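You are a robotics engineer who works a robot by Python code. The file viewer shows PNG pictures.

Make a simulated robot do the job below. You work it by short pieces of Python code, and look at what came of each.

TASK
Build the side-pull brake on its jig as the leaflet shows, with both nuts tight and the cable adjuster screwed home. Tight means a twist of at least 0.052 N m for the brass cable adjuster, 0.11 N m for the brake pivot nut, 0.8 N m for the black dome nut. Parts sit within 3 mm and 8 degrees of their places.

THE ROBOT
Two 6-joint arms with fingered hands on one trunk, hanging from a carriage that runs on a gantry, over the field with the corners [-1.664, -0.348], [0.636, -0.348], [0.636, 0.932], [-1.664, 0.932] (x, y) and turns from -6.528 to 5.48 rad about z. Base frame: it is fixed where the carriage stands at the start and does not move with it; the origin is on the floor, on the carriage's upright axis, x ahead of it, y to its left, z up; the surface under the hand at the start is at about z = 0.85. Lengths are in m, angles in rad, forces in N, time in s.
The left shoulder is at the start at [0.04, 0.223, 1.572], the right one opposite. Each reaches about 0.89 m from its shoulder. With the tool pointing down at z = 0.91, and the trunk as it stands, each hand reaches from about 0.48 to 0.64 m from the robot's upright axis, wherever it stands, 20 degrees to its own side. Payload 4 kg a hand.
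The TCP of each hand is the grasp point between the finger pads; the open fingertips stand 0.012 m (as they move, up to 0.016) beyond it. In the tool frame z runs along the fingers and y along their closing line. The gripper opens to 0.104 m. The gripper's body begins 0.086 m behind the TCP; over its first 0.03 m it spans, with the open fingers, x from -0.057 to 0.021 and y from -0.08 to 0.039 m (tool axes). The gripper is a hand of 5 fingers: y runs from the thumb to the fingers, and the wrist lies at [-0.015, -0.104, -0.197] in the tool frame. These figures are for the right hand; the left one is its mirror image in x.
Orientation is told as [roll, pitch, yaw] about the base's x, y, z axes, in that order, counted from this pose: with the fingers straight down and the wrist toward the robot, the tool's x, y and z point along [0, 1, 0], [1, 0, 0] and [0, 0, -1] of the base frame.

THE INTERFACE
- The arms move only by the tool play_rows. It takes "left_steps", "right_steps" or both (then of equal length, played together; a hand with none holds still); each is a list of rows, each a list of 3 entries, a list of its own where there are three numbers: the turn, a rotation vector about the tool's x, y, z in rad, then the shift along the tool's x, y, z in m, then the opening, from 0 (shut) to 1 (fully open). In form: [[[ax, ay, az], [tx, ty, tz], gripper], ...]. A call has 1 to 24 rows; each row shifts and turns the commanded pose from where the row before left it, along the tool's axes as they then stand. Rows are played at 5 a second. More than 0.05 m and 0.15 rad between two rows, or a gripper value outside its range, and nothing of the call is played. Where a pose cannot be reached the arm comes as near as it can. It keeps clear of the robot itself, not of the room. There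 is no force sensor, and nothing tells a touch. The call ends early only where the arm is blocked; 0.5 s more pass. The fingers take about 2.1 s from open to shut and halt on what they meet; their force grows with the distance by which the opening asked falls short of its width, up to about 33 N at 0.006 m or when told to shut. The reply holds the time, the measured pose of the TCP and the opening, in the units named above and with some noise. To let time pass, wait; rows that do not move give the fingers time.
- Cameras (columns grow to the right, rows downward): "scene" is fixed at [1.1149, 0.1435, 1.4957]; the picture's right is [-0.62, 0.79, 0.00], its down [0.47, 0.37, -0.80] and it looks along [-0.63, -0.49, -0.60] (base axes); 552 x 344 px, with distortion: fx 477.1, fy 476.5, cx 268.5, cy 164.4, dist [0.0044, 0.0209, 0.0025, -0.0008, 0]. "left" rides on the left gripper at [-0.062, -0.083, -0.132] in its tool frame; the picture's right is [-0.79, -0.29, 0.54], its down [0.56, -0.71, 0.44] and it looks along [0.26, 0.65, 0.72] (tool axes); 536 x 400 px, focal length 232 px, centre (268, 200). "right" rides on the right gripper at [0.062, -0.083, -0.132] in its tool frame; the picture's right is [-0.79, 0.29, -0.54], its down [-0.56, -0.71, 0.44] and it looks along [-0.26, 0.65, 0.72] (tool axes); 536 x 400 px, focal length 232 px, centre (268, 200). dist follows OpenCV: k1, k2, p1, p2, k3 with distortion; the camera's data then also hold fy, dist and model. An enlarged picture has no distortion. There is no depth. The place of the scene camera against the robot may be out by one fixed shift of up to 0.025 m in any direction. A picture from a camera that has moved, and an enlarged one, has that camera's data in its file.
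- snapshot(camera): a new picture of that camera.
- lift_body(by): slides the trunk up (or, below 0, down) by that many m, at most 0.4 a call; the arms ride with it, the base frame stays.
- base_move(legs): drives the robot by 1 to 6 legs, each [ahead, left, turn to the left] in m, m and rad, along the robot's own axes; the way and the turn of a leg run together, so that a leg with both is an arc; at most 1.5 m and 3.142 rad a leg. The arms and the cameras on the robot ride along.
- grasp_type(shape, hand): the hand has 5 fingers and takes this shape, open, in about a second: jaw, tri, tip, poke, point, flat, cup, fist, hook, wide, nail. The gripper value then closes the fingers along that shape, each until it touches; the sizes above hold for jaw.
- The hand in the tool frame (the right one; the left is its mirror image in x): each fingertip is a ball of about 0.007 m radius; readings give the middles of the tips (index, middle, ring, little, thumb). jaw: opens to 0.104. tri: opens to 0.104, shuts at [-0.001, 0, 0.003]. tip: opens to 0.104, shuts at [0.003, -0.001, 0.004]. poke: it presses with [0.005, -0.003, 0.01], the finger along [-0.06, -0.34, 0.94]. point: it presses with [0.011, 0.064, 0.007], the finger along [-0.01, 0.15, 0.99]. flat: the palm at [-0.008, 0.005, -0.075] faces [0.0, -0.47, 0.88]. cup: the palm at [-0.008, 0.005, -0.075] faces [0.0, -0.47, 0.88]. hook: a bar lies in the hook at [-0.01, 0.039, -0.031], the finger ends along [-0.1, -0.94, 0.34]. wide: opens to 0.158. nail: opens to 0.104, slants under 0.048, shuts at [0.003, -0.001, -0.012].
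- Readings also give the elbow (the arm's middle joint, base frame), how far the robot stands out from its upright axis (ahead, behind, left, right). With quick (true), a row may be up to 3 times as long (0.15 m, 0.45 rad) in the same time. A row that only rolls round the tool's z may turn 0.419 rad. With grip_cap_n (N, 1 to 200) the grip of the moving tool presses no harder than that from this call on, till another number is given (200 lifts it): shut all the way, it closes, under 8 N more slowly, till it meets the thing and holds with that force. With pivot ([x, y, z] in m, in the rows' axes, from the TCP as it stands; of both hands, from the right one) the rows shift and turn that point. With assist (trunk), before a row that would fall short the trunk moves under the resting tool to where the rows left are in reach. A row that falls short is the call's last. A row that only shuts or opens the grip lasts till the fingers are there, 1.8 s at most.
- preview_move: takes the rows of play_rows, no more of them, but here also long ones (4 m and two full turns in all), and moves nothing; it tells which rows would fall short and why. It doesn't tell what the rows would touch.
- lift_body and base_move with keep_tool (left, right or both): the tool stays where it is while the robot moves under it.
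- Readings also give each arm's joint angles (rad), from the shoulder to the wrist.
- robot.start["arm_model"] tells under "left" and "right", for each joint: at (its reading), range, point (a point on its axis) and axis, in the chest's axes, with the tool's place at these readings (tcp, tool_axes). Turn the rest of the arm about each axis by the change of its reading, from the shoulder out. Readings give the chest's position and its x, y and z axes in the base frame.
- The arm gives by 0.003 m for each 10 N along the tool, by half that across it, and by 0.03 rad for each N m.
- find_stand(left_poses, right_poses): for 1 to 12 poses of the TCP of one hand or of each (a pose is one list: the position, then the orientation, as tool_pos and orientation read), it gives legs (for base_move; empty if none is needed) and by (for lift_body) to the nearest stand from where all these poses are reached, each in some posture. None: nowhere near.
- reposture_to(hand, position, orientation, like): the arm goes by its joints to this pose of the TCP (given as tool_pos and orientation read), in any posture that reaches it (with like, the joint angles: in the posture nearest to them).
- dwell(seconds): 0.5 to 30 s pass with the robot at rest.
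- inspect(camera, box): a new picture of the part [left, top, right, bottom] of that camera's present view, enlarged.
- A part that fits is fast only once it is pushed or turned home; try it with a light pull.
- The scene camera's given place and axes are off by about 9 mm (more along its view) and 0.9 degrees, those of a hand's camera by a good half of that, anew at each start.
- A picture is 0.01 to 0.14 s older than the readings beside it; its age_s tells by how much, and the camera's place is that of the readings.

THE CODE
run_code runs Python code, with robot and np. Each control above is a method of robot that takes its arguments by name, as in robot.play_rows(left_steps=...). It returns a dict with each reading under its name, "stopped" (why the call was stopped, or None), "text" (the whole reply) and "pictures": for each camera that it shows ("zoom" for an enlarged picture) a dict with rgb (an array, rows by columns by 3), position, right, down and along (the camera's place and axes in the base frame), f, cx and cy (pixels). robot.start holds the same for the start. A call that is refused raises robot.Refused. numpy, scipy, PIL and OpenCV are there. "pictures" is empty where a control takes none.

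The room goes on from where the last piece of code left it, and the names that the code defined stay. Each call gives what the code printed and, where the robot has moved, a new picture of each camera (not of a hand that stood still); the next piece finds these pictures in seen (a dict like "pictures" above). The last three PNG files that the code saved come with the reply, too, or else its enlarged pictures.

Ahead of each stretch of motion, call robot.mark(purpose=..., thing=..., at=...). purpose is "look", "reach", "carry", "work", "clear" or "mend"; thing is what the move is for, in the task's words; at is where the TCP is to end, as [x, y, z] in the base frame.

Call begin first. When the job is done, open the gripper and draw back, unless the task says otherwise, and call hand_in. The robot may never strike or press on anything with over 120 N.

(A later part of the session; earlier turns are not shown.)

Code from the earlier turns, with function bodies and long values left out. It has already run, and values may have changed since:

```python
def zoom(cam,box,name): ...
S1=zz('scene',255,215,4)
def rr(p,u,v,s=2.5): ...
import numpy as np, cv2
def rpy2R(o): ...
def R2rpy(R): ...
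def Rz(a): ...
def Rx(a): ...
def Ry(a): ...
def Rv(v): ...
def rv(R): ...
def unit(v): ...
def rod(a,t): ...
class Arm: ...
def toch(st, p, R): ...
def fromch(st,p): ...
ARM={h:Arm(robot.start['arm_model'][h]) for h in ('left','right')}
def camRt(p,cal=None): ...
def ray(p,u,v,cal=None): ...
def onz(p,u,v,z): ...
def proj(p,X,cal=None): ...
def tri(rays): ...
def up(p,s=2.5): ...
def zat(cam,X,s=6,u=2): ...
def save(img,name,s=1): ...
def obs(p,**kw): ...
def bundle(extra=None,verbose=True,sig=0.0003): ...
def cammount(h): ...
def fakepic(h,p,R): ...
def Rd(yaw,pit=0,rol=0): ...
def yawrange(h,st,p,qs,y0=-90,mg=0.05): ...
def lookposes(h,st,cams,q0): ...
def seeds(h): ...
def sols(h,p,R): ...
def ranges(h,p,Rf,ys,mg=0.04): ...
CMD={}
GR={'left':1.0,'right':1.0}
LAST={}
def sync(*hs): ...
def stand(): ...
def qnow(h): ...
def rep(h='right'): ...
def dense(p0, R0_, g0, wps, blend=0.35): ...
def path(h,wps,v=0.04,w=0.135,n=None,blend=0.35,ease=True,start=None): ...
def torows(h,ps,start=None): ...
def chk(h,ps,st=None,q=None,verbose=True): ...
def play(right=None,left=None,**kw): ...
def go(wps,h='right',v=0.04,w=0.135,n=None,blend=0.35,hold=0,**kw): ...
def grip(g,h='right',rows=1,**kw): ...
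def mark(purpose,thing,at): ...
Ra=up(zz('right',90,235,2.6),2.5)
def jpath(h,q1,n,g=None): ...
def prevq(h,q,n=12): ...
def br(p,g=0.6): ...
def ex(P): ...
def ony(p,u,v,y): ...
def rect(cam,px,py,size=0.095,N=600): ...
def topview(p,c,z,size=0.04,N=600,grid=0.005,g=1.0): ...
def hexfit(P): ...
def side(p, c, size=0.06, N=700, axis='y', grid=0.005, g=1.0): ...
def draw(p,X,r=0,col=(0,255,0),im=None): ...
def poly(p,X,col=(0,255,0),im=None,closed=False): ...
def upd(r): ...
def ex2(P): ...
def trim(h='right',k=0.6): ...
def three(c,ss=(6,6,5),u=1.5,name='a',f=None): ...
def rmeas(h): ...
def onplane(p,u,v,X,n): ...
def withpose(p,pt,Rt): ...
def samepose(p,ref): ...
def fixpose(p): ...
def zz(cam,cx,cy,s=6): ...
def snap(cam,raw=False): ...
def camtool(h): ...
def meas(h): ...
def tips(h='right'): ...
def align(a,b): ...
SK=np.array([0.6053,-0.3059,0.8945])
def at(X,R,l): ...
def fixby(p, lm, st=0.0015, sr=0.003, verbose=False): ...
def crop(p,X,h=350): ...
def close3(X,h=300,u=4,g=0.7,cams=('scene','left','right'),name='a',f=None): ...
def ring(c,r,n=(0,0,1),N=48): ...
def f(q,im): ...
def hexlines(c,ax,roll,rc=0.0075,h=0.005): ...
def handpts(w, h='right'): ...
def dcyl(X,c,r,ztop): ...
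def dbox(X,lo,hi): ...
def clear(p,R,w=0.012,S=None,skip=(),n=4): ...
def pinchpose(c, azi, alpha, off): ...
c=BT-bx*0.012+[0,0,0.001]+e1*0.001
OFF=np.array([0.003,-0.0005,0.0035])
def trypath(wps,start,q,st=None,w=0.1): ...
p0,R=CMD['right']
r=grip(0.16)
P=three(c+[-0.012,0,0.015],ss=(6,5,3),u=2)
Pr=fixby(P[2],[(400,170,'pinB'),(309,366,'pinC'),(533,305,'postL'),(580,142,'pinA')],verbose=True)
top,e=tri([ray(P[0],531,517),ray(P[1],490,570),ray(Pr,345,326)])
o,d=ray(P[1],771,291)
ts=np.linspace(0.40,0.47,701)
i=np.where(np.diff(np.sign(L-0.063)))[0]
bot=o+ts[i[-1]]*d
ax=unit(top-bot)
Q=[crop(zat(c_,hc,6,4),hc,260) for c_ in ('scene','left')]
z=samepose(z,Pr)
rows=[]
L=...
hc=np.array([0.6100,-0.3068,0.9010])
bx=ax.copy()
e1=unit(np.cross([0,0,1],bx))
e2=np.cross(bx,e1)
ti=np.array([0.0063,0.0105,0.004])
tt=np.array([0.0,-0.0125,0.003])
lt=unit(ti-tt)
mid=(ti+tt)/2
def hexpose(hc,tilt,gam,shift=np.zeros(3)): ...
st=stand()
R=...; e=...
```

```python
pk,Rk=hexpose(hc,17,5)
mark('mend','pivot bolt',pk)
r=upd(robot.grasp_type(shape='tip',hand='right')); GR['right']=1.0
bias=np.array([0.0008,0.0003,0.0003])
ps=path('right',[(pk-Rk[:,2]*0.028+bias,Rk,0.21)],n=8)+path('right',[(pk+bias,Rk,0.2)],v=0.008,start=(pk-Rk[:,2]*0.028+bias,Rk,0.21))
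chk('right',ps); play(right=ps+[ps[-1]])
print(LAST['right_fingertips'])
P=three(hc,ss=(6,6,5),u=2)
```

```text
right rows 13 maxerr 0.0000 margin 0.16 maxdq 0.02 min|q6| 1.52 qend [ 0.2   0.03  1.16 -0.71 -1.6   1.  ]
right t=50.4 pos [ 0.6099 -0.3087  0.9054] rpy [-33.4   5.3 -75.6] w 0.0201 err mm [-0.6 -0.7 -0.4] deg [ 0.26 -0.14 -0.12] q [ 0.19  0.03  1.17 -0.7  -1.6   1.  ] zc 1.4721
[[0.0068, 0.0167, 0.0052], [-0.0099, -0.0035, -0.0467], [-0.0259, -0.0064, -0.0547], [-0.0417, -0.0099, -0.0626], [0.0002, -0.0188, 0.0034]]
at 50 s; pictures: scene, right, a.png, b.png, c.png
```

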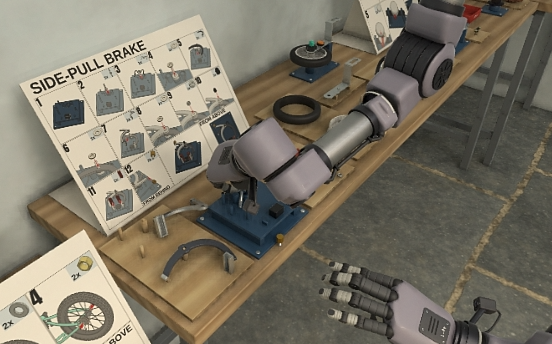

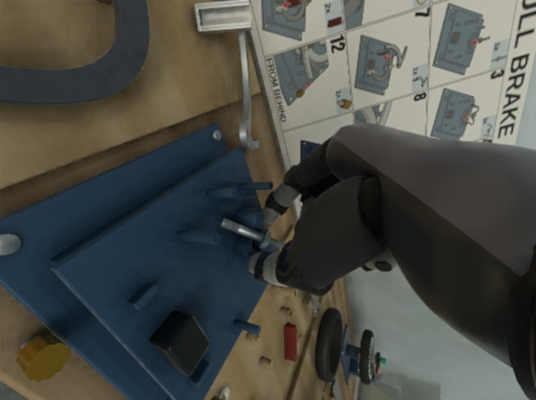

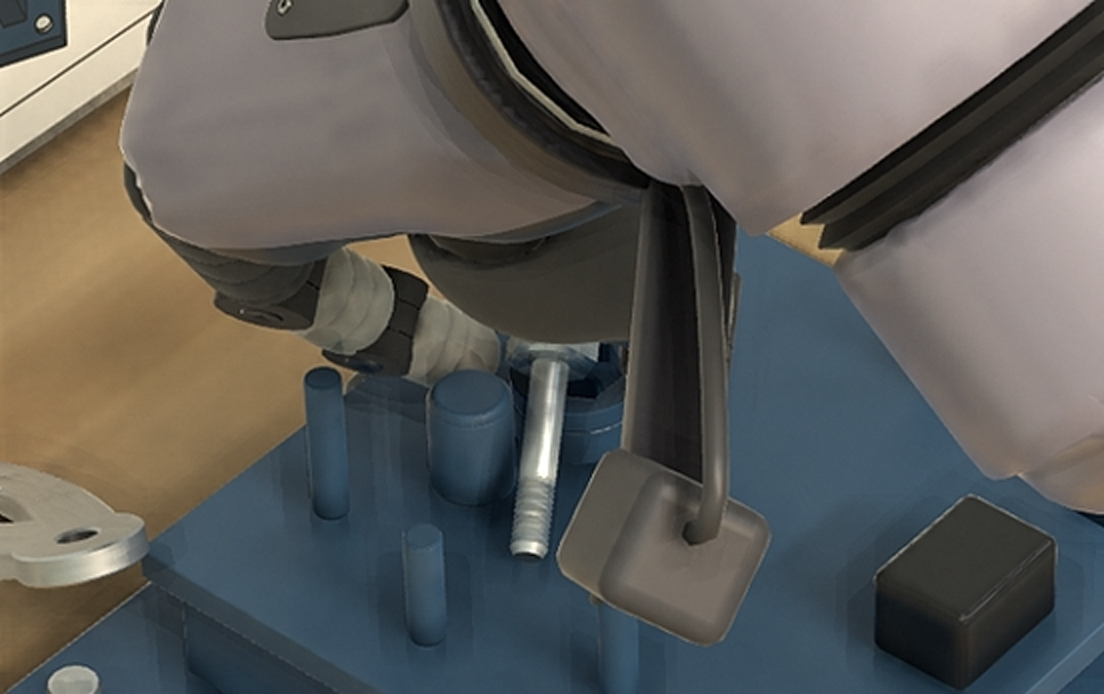

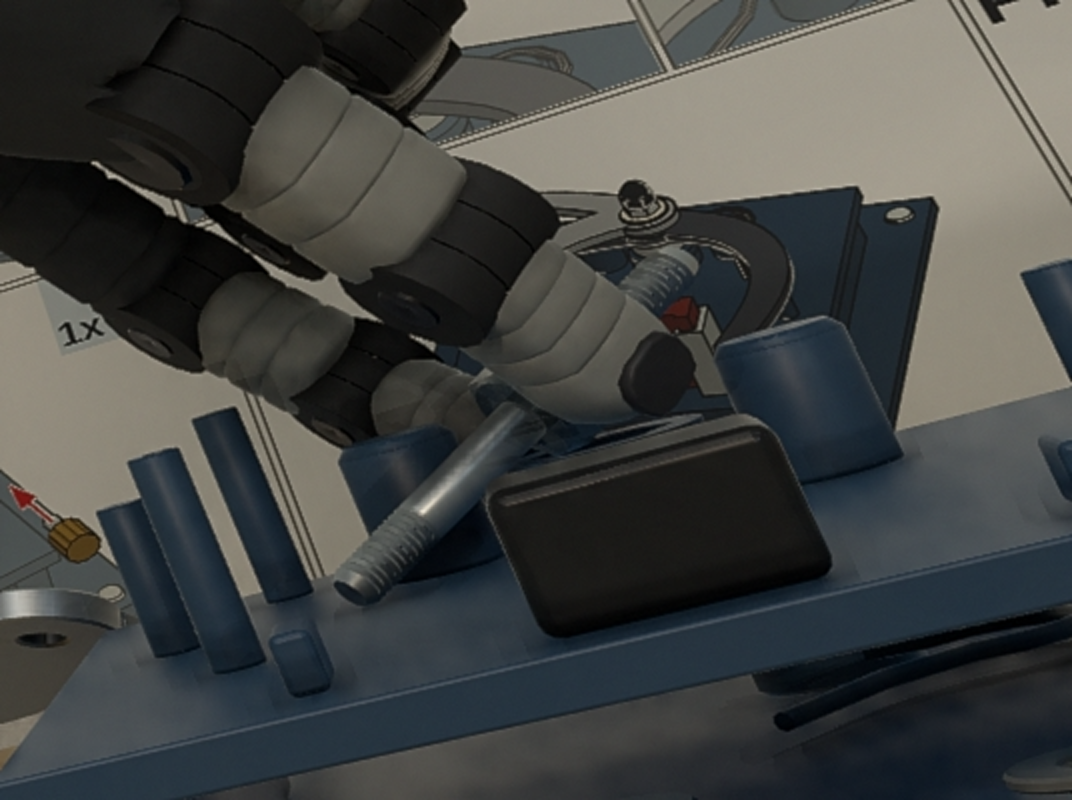

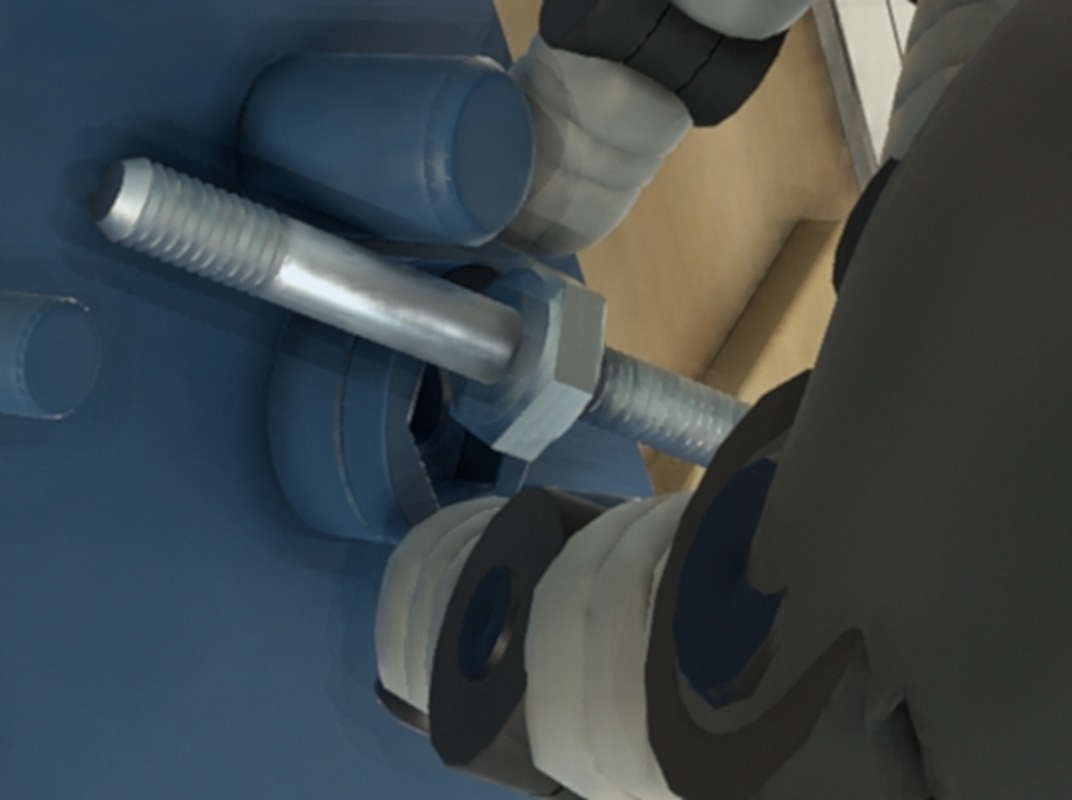

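```python
r=grip(0.0,grip_cap_n=5); print(r['right_fingertips'])
P=three(hc,ss=(6,6,5),u=2)
```

```text
right t=51.7 pos [ 0.6095 -0.3096  0.9063] rpy [-33.4   5.1 -75.6] w 0.0068 err mm [-1.  -1.6  0.4] deg [ 0.09 -0.13 -0.13] q [ 0.19  0.03  1.17 -0.7  -1.6   1.  ] zc 1.4721
[[0.0068, 0.0114, 0.005], [-0.0094, -0.0042, -0.0523], [-0.026, -0.0079, -0.0603], [-0.0414, -0.0101, -0.0645], [0.0002, -0.0121, 0.003]]
at 52 s; pictures: scene, right, a.png, b.png, c.png
```

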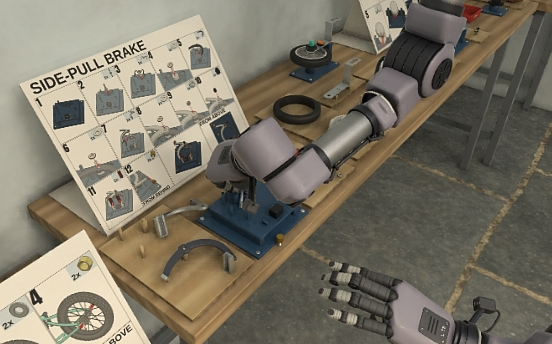

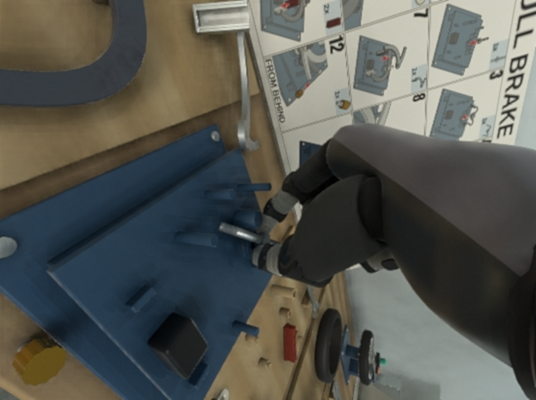

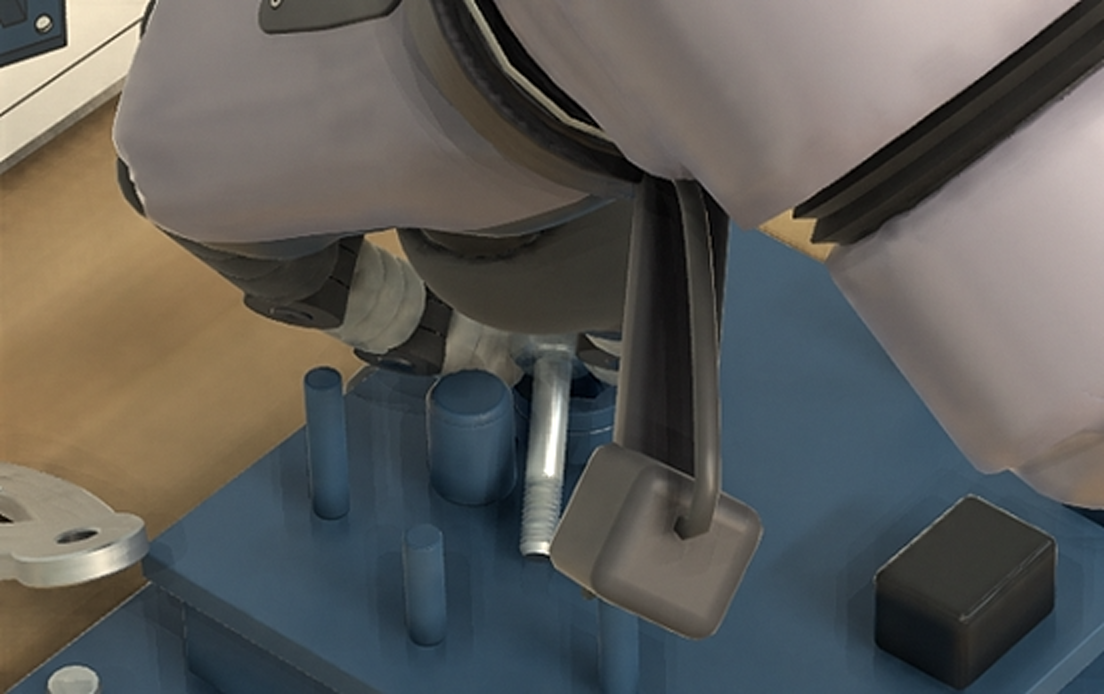

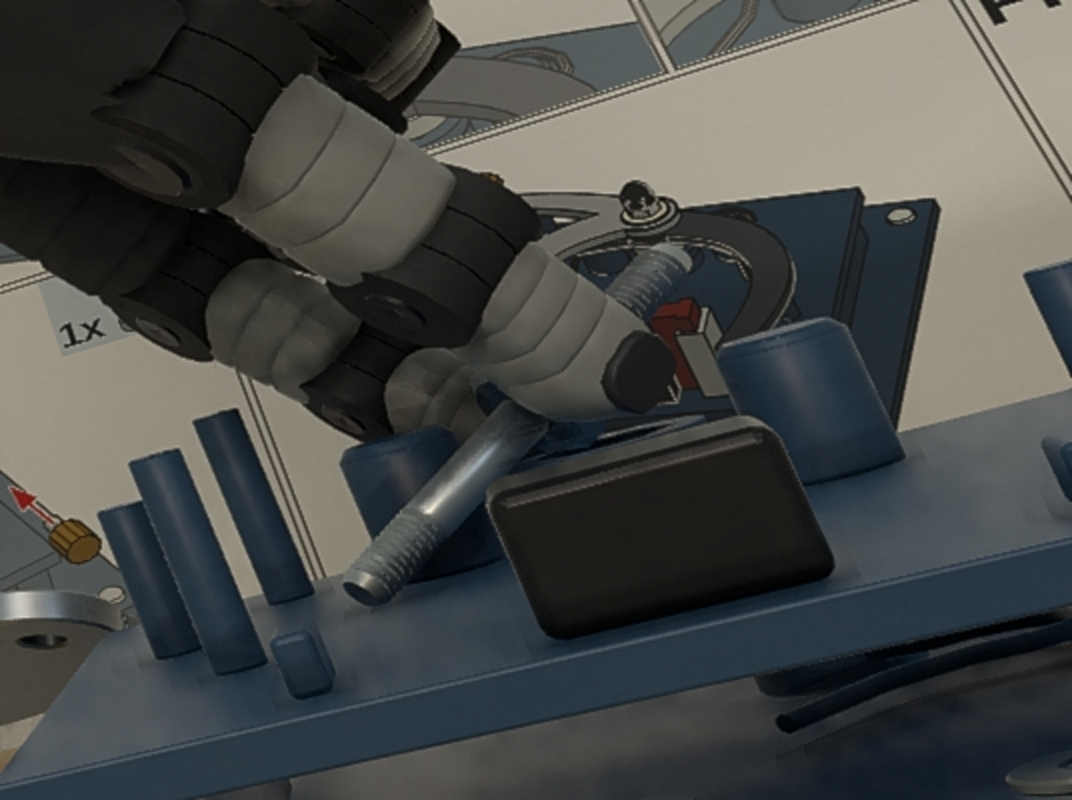

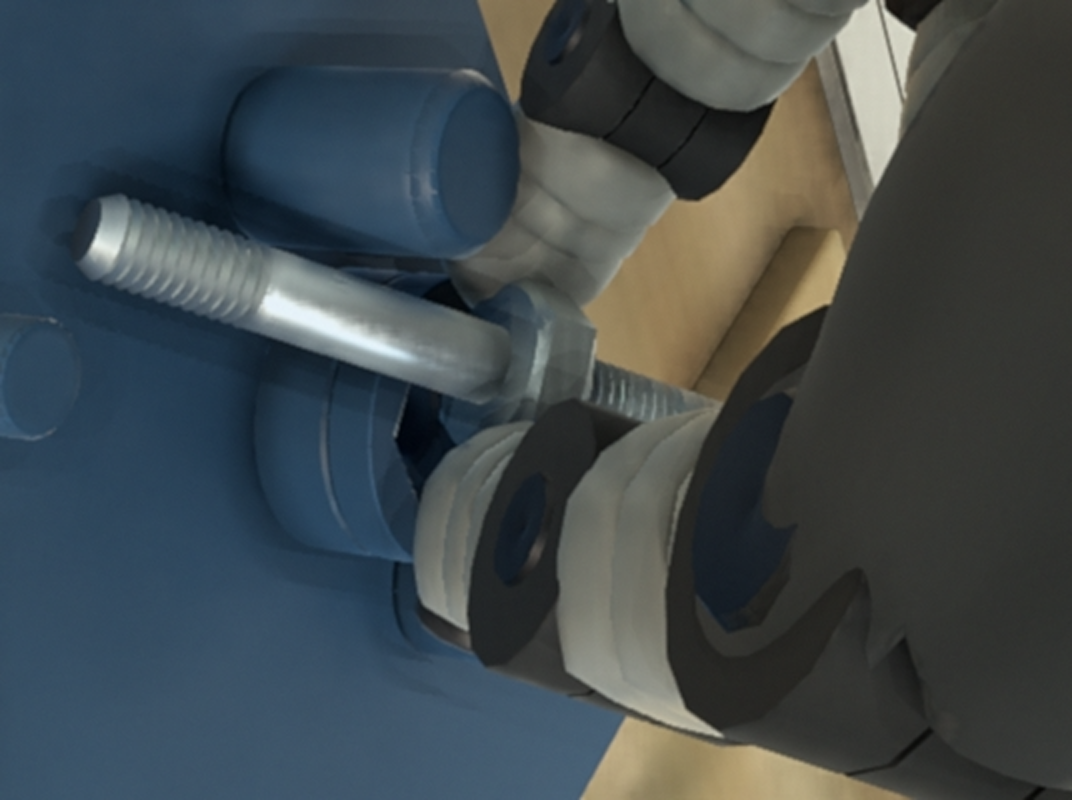

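```python
p0,R=CMD['right']
mark('mend','pivot bolt',p0+[-0.002,0,0.024])
r=go([(p0+[-0.0015,-0.001,0.006],R),(p0+[-0.002,0,0.024],R)],v=0.006); print(r['right_fingertips'])
P=three(hc+[0,0,0.024],ss=(6,6,4),u=2)
```

```text
right t=53.1 pos [ 0.608  -0.3079  0.9296] rpy [-33.4   5.2 -75.6] w 0.0071 err mm [-0.4  0.1 -0.2] deg [ 0.22 -0.16 -0.12] q [ 0.18  0.04  1.26 -0.7  -1.67  0.95] zc 1.4721
[[0.0064, 0.0104, 0.0052], [-0.0095, -0.0021, -0.0529], [-0.0274, -0.0066, -0.0624], [-0.0423, -0.0084, -0.067], [-0.0003, -0.0141, 0.0027]]
at 53 s; pictures: scene, right, a.png, b.png, c.png
```

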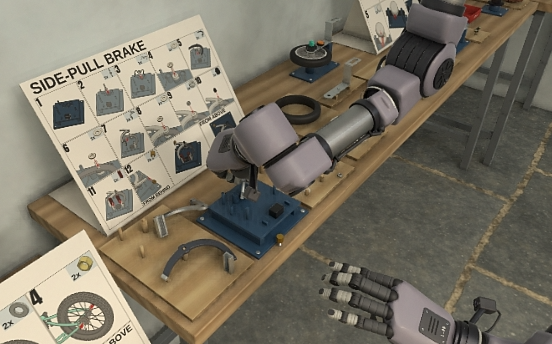

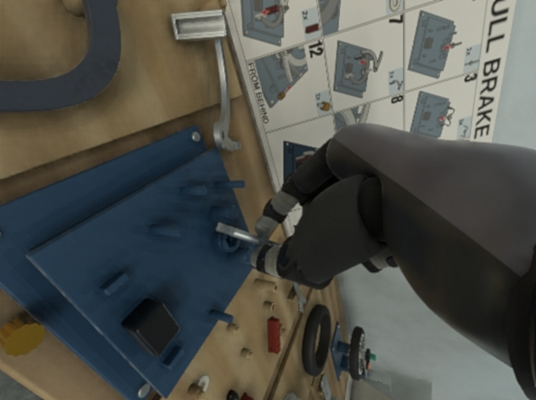

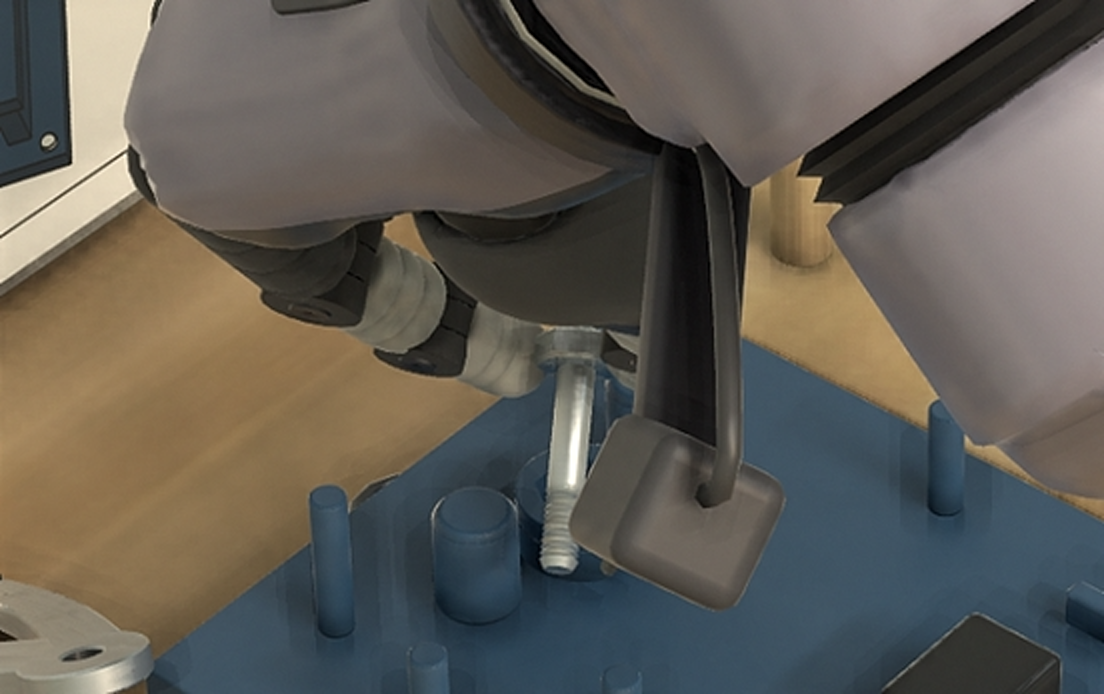

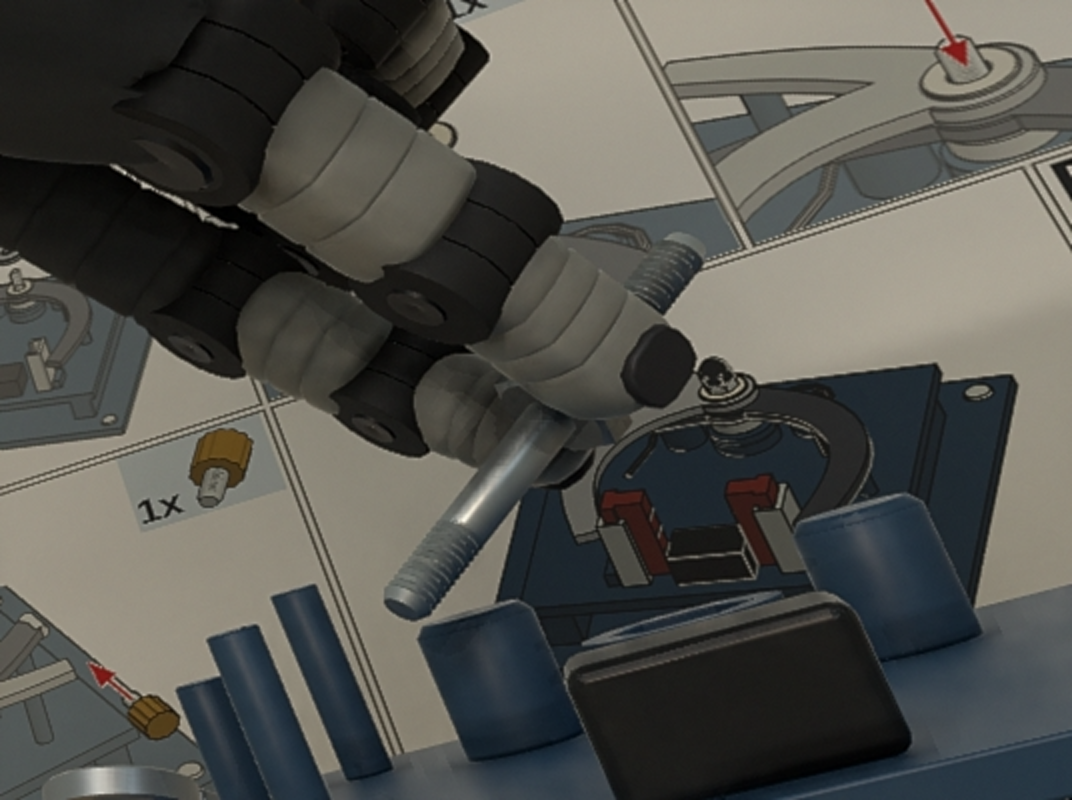

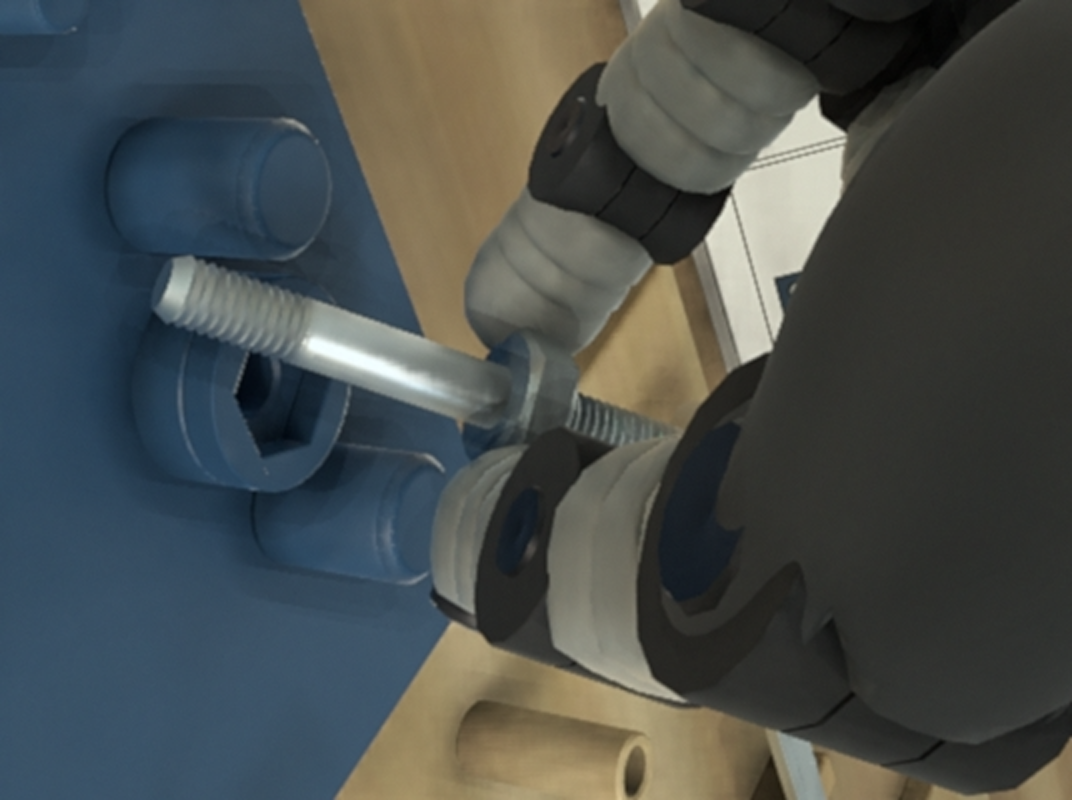

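```python
top,e=tri([ray(P[0],558,568),ray(P[1],402,606)]); print(top,e)
def other(p,u,v,X,L,near):
    o,d=ray(p,u,v); b=(X-o)@d; h=np.sqrt(max(L*L-(np.linalg.norm(X-o)**2-b*b),0)); c=[o+d*(b-h),o+d*(b+h)]
    return min(c,key=lambda a:np.linalg.norm(a-near))
bot=other(P[1],688,240,top,0.063,np.array([0.585,-0.325,0.94])); ax=unit(top-bot); hc=top-ax*0.0348
pt,Rt=CMD['right']; bt=Rt.T@(-ax); print('hex in tool',Rt.T@(hc-pt),'b',bt,'gamma',np.degrees(np.arctan2(bt[2],-bt[0])),'b.lt',bt@lt)
print('block',onz(Ra,478,238,0.8985),onz(Ra,592,284,0.8985),onz(Ra,495,406,0.8985),onz(Ra,364,365,0.8985),tri([rr(S1,901,410),ray(Ra,478,238)]))
def gpose(c,n,b,gam):
    bt=np.array([-np.cos(np.radians(gam)),0,np.sin(np.radians(gam))]); bt=unit(bt-lt*(bt@lt)); n=unit(n); b=unit(b-n*(b@n))
    R=np.c_[n,b,np.cross(n,b)]@np.c_[lt,bt,np.cross(lt,bt)].T
    return np.asarray(c)-R@mid,R
az=np.radians(58); u=np.array([np.cos(az),np.sin(az),0]); n=np.array([np.sin(az),-np.cos(az),0])
E=np.array([0.608,-0.236,0.902])
def arc(sl,al,dz=0): 
    s=np.radians(sl); return gpose(E+0.0348*(-u*np.cos(s)+np.array([0,0,np.sin(s)]))+[0,0,dz],n,-u,al)
wps=[arc(32,33,0.008),arc(30,33),arc(20,38),arc(10,43),arc(0,47)]
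ps=path('right',wps[:2],v=0.015,w=0.08)+path('right',wps[2:],v=0.004,w=0.04,start=wps[1]+(0,))
chk('right',ps); print(min(clear(p,R,0.008,skip=())[0] for p,R,g in ps))
mark('mend','pivot bolt',ps[-1][0])
r=play(right=ps); print(r['right_fingertips'])
P=three(E-u*0.025,ss=(6,5,4),u=2)
```

```text
[ 0.6321 -0.2872  0.9057] [0.0002 0.0002]
hex in tool [ 0.0037 -0.0036  0.0052] b [-0.9693  0.2456 -0.0111] gamma -0.6568060346138614 b.lt -0.01965868671487303
block [ 0.6166 -0.2208  0.8985] [ 0.6165 -0.2365  0.8985] [ 0.594  -0.2364  0.8985] [ 0.5931 -0.2204  0.8985] (array([ 0.6164, -0.2205,  0.8985]), array([0.0003, 0.0003]))
right rows 18 maxerr 0.0000 margin 0.05 maxdq 0.08 min|q6| 1.09 qend [-0.13 -0.13  1.26 -1.43 -1.16  1.01]
(6.9, 'block', 18)
right t=57.0 pos [ 0.589  -0.2654  0.906 ] rpy [-46.9 -12.6 -40.4] w 0.0086 err mm [-0.7 -0.3 -0.8] deg [0.34 0.19 0.19] q [-0.13 -0.13  1.26 -1.43 -1.16  1.  ] zc 1.4721
[[0.0064, 0.0104, 0.0052], [-0.0095, -0.0021, -0.0529], [-0.027, -0.0054, -0.0607], [-0.0423, -0.0084, -0.067], [-0.0006, -0.0126, 0.0027]]
at 57 s; pictures: scene, right, a.png, b.png, c.png
```

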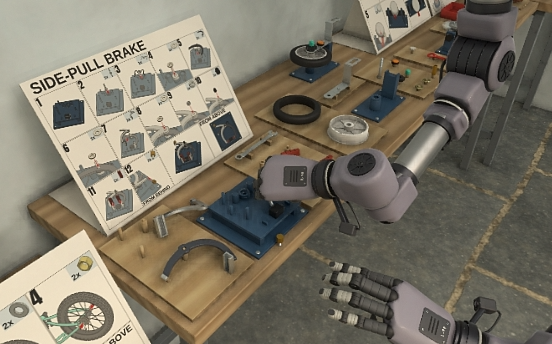

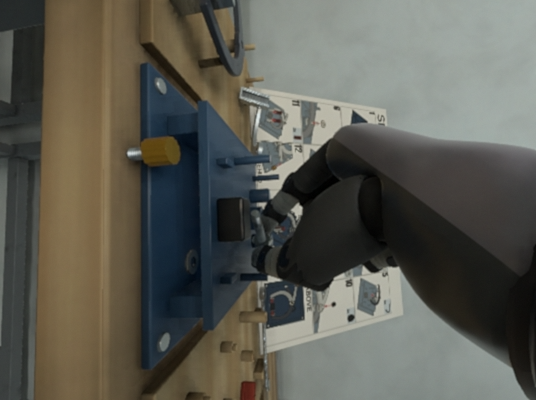

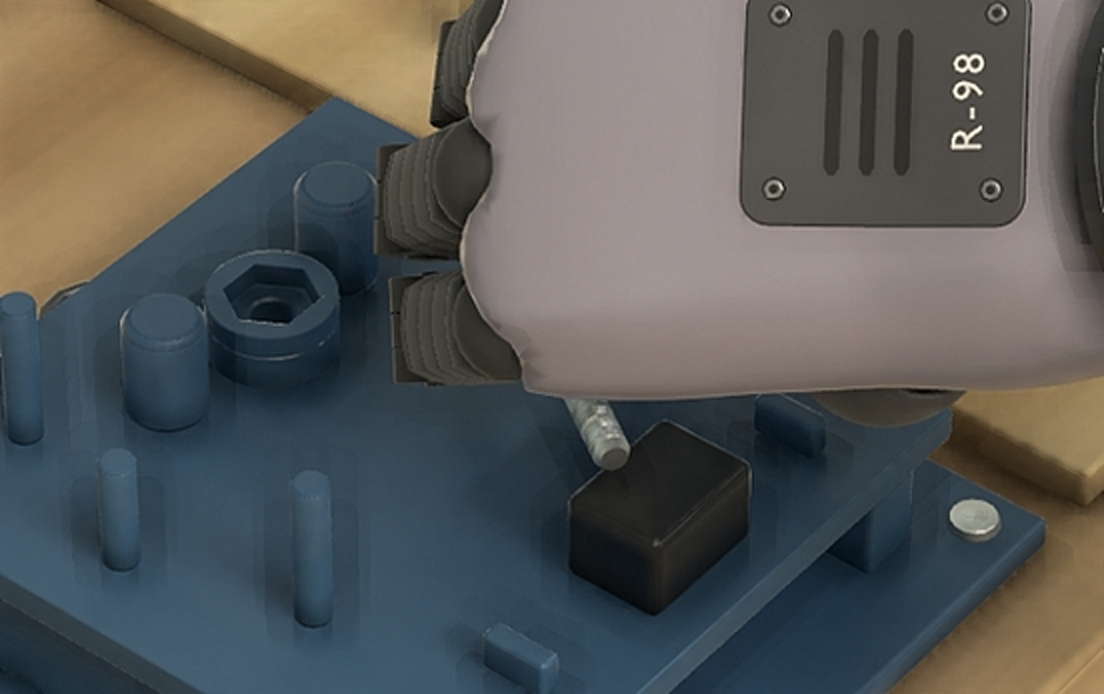

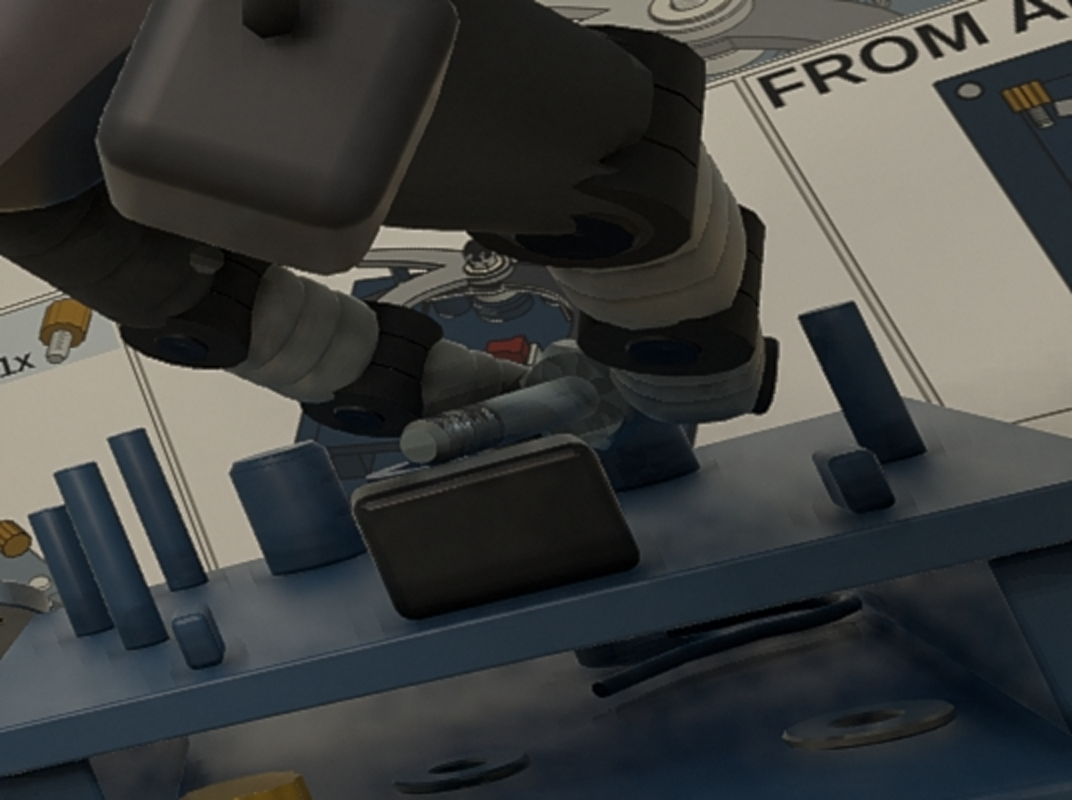

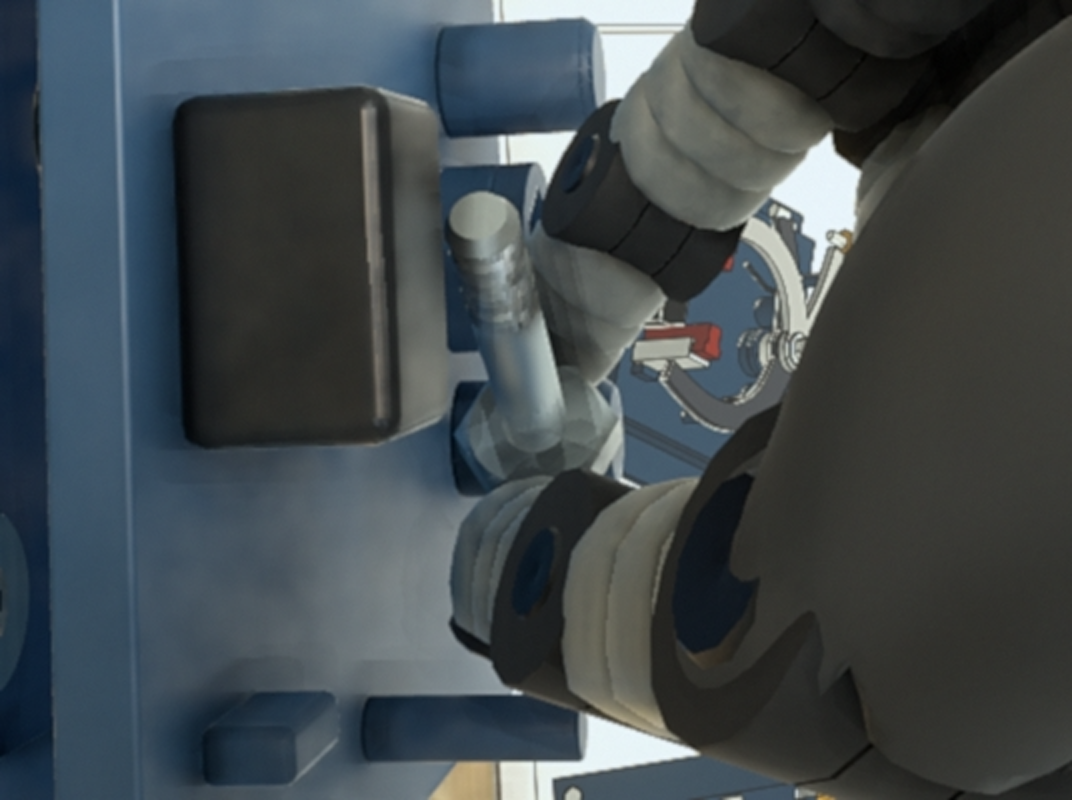

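```python
Rlow=up(zz('right',190,215,2.6),2.5); save(br(Rlow,0.6),'a')
top,e=tri([ray(P[0],613,457),ray(P[1],421,446),ray(P[2],477,216)]); print(top,e)
hc,e=tri([ray(P[1],580,398),ray(P[2],540,432)]); print(hc,e,unit(top-hc))
for azn in (-31,-91):
    n=np.array([np.cos(np.radians(azn)),np.sin(np.radians(azn)),0])
    pf,Rf=gpose(SK+[0,0,0.028+0.005],n,np.array([0,0,-1.]),44)
    p0,R0_=CMD['right']; Rm=R0_@Rv(rv(R0_.T@Rf)*0.15)
    wps=[(p0+[0,0,0.02],Rm),(pf+[0,0.012,0.015],R0_@Rv(rv(R0_.T@Rf)*0.8)),(pf,Rf)]
    print(azn,np.degrees(R2rpy(Rf)),trypath(wps,(p0,R0_,0),qnow('right')),clear(pf-[0,0,0.02],Rf,0.008))
```

```text
[ 0.6094 -0.234   0.9022] [0.0003 0.0009 0.001 ]
[ 0.5901 -0.2724  0.8996] [0.0005 0.0005] [0.4493 0.8913 0.0604]
-31 [ 43.9821   9.0305 -43.6516] (np.float64(0.0), np.float64(0.05), np.float64(0.18), np.float64(0.39), array([-0.47,  0.65,  1.73,  0.84, -0.39,  0.87])) [(0.8, 'postL', 0), (2.0, 'postR', 15), (5.1, 'boss', 15), (16.9, 'plate', 15)]
-91 [  43.9821    9.0305 -103.6516] (np.float64(0.0), np.float64(0.05), np.float64(0.12), np.float64(0.84), array([-0.4 ,  0.13,  1.68, -0.72, -0.84,  2.44])) [(5.1, 'boss', 15), (9.2, 'postR', 1), (10.3, 'postL', 0), (13.9, 'plate', 51)]
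at 57 s; pictures: a.png
```

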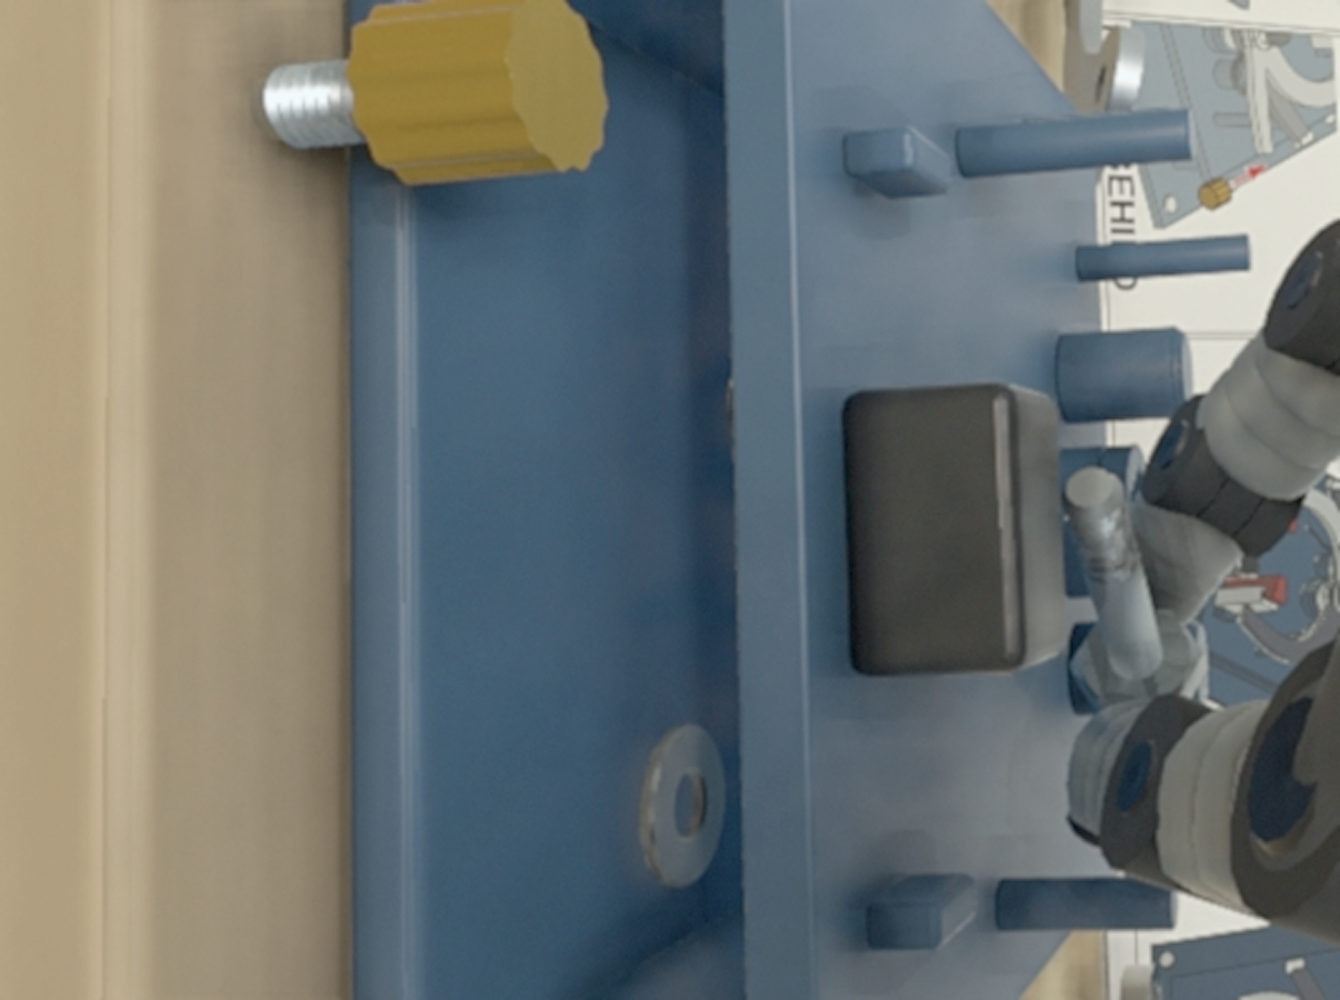

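```python
pf,Rf=gpose(SK+[0,0,0.028+0.006],n,np.array([0,0,-1.]),47)
p0,R0_=CMD['right']; Rm=R0_@Rv(rv(R0_.T@Rf)*0.12)
wps=[(p0+[0,0,0.022],Rm),(pf+[0,0.012,0.016],R0_@Rv(rv(R0_.T@Rf)*0.8)),(pf,Rf)]
mark('carry','pivot bolt',pf)
r=go(wps,v=0.02,w=0.13); print(r['right_fingertips'])
P=three(SK+[0,0,0.03],ss=(6,5,3.5),u=2)
```

```text
right t=60.6 pos [ 0.6012 -0.3059  0.93  ] rpy [  41.1    8.7 -104. ] w 0.0097 err mm [ 0.7 -0.1  1. ] deg [ 0.35 -0.16  0.13] q [-0.38  0.12  1.71 -0.67 -0.9   2.36] zc 1.4721
[[0.0053, 0.0102, 0.0038], [-0.0095, -0.0021, -0.0529], [-0.027, -0.0054, -0.0607], [-0.0423, -0.0084, -0.067], [-0.001, -0.0133, 0.0025]]
at 61 s; pictures: scene, right, a.png, b.png, c.png
```

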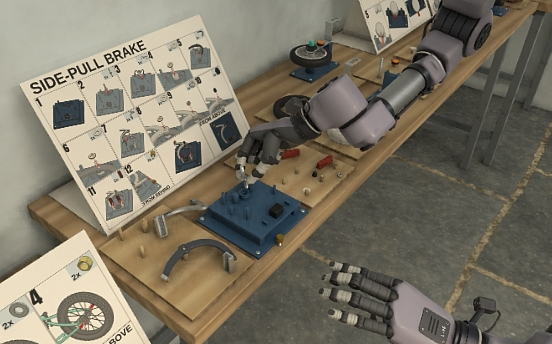

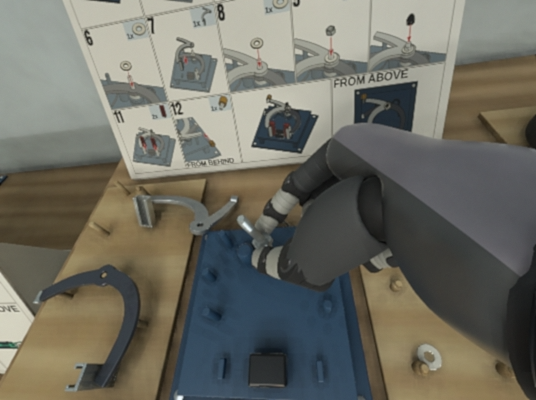

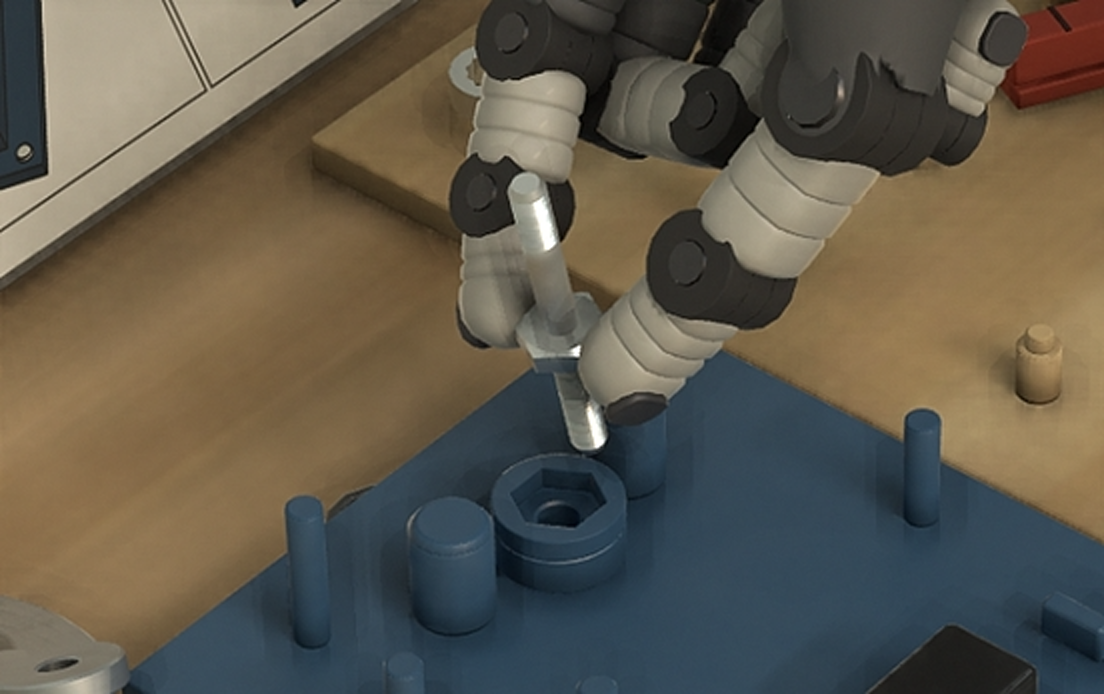

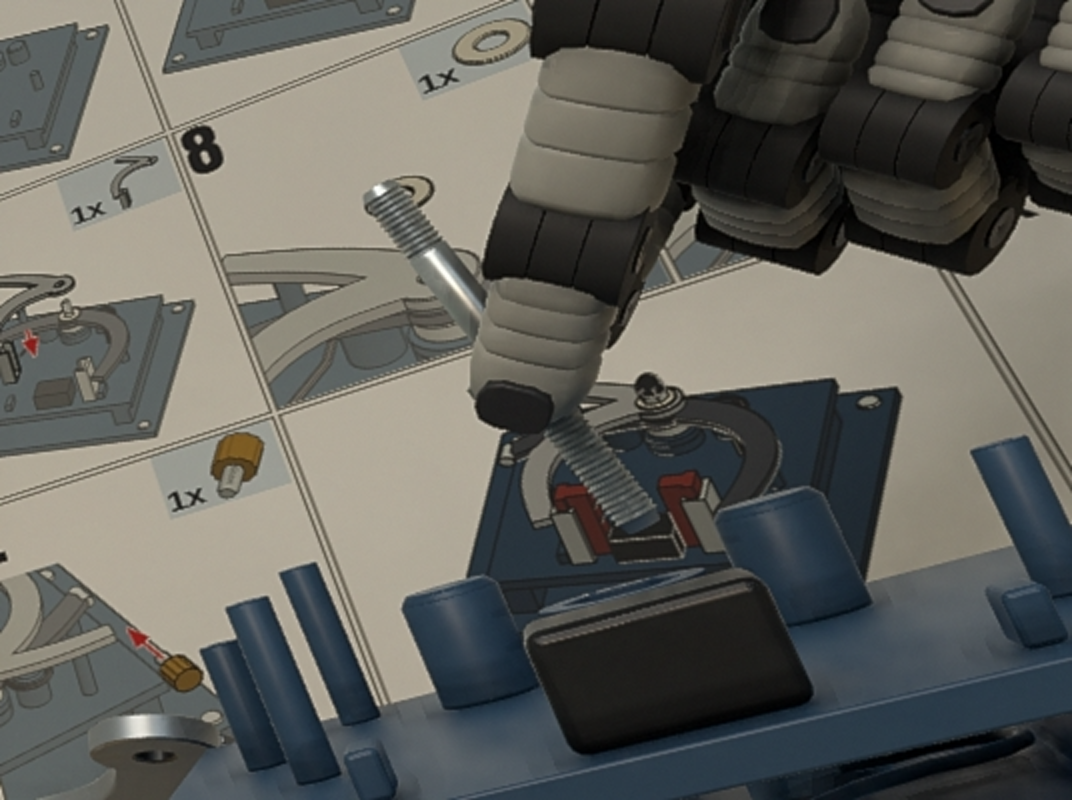

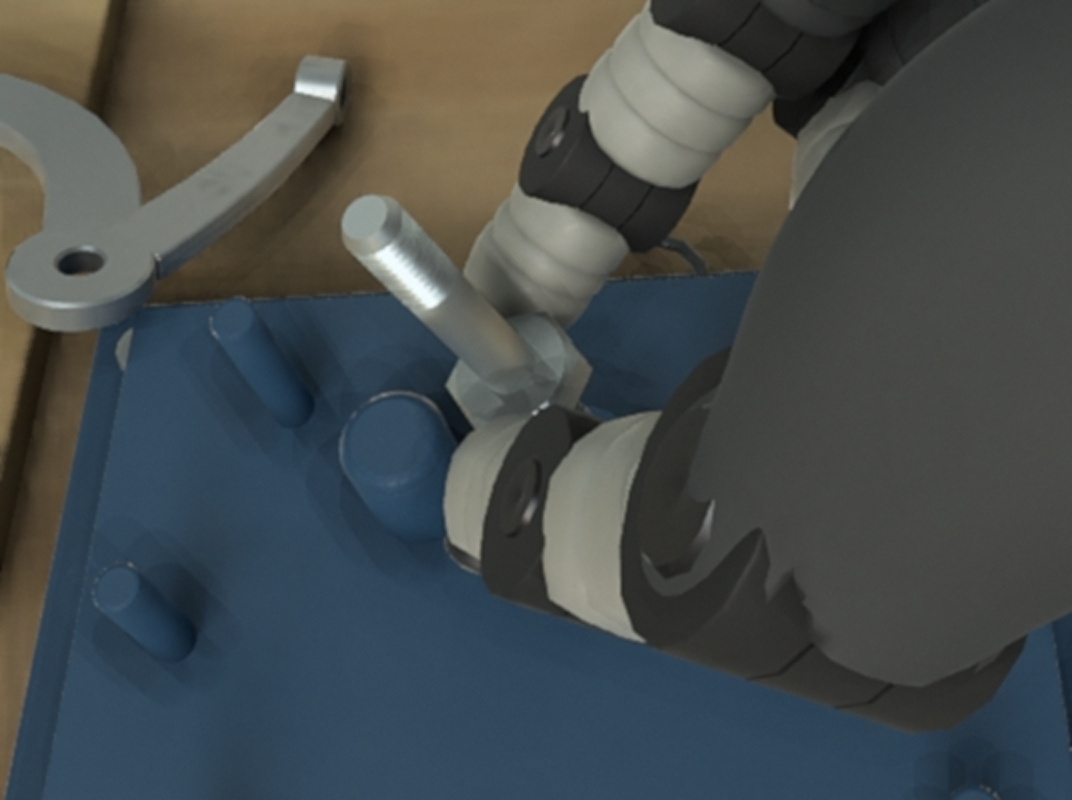

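```python
Pr=fixby(P[2],[(232,320,'pinA'),(396,439,'postL'),(117,589,'pinB')],verbose=True)
top,e=tri([ray(P[0],526,187),ray(P[1],377,186),ray(Pr,365,218)]); print(top,e)
bot,e=tri([ray(P[0],590,445),ray(P[1],645,527)]); print(bot,e,np.linalg.norm(top-bot)); ax=unit(top-bot); print(ax)
hc=top-ax*0.033; Ral=align(ax,[0,0,1])
V=[Ral@(onplane(Pr,u,v,hc,ax)-hc) for u,v in ((447,388),(473,429),(560,326),(591,371),(574,409))]
print([np.degrees(np.arctan2(*(V[b]-V[a])[1::-1]))%60 for a,b in ((0,1),(2,3),(3,4),(0,3))], hexfit(V))
pt,Rt=CMD['right']; bl=Rt.T@(bot-pt); R=Ral@Rt
for dz in (0.003,-0.008,-0.014): print(dz,clear(at(SK+[0,0,dz],R,bl),R,0.008))
print(trypath([(at(SK+[0,0,0.003],R,bl),R)],(pt,Rt,0),qnow('right')))
```

```text
fix [ 0.0017  0.0004  0.0003 -0.0003  0.0021 -0.0008] [ 0.3 -0.2 -0.3  0.  -0.   0.3]
[ 0.6134 -0.3027  0.9629] [0.0005 0.0005 0.0002]
[ 0.5995 -0.3038  0.9023] [0.0001 0.0001] 0.0621852031709497
[0.2235 0.018  0.9745]
[np.float64(2.811907681012002), np.float64(1.6839898946785894), np.float64(4.983884734322018), np.float64(57.94598415436491)] (array([-0.0002,  0.0012]), np.float64(0.007262859017456277), np.float64(48.3548702234317), np.float64(0.0015243089246529215))
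0.003 [(15.9, 'plate', 51), (19.9, 'postR', 44), (20.7, 'rails', 51), (21.0, 'postL', 15)]
-0.008 [(7.8, 'plate', 51), (11.2, 'boss', 15), (12.9, 'postR', 35), (13.0, 'rails', 51)]
-0.014 [(5.1, 'plate', 51), (5.2, 'boss', 15), (7.9, 'postR', 35), (7.9, 'rails', 42)]
(np.float64(0.0), np.float64(0.21), np.float64(0.16), np.float64(0.64), array([-0.44,  0.18,  1.59, -0.9 , -0.64,  2.79]))
at 61 s; pictures: none, as the robot has not moved
```

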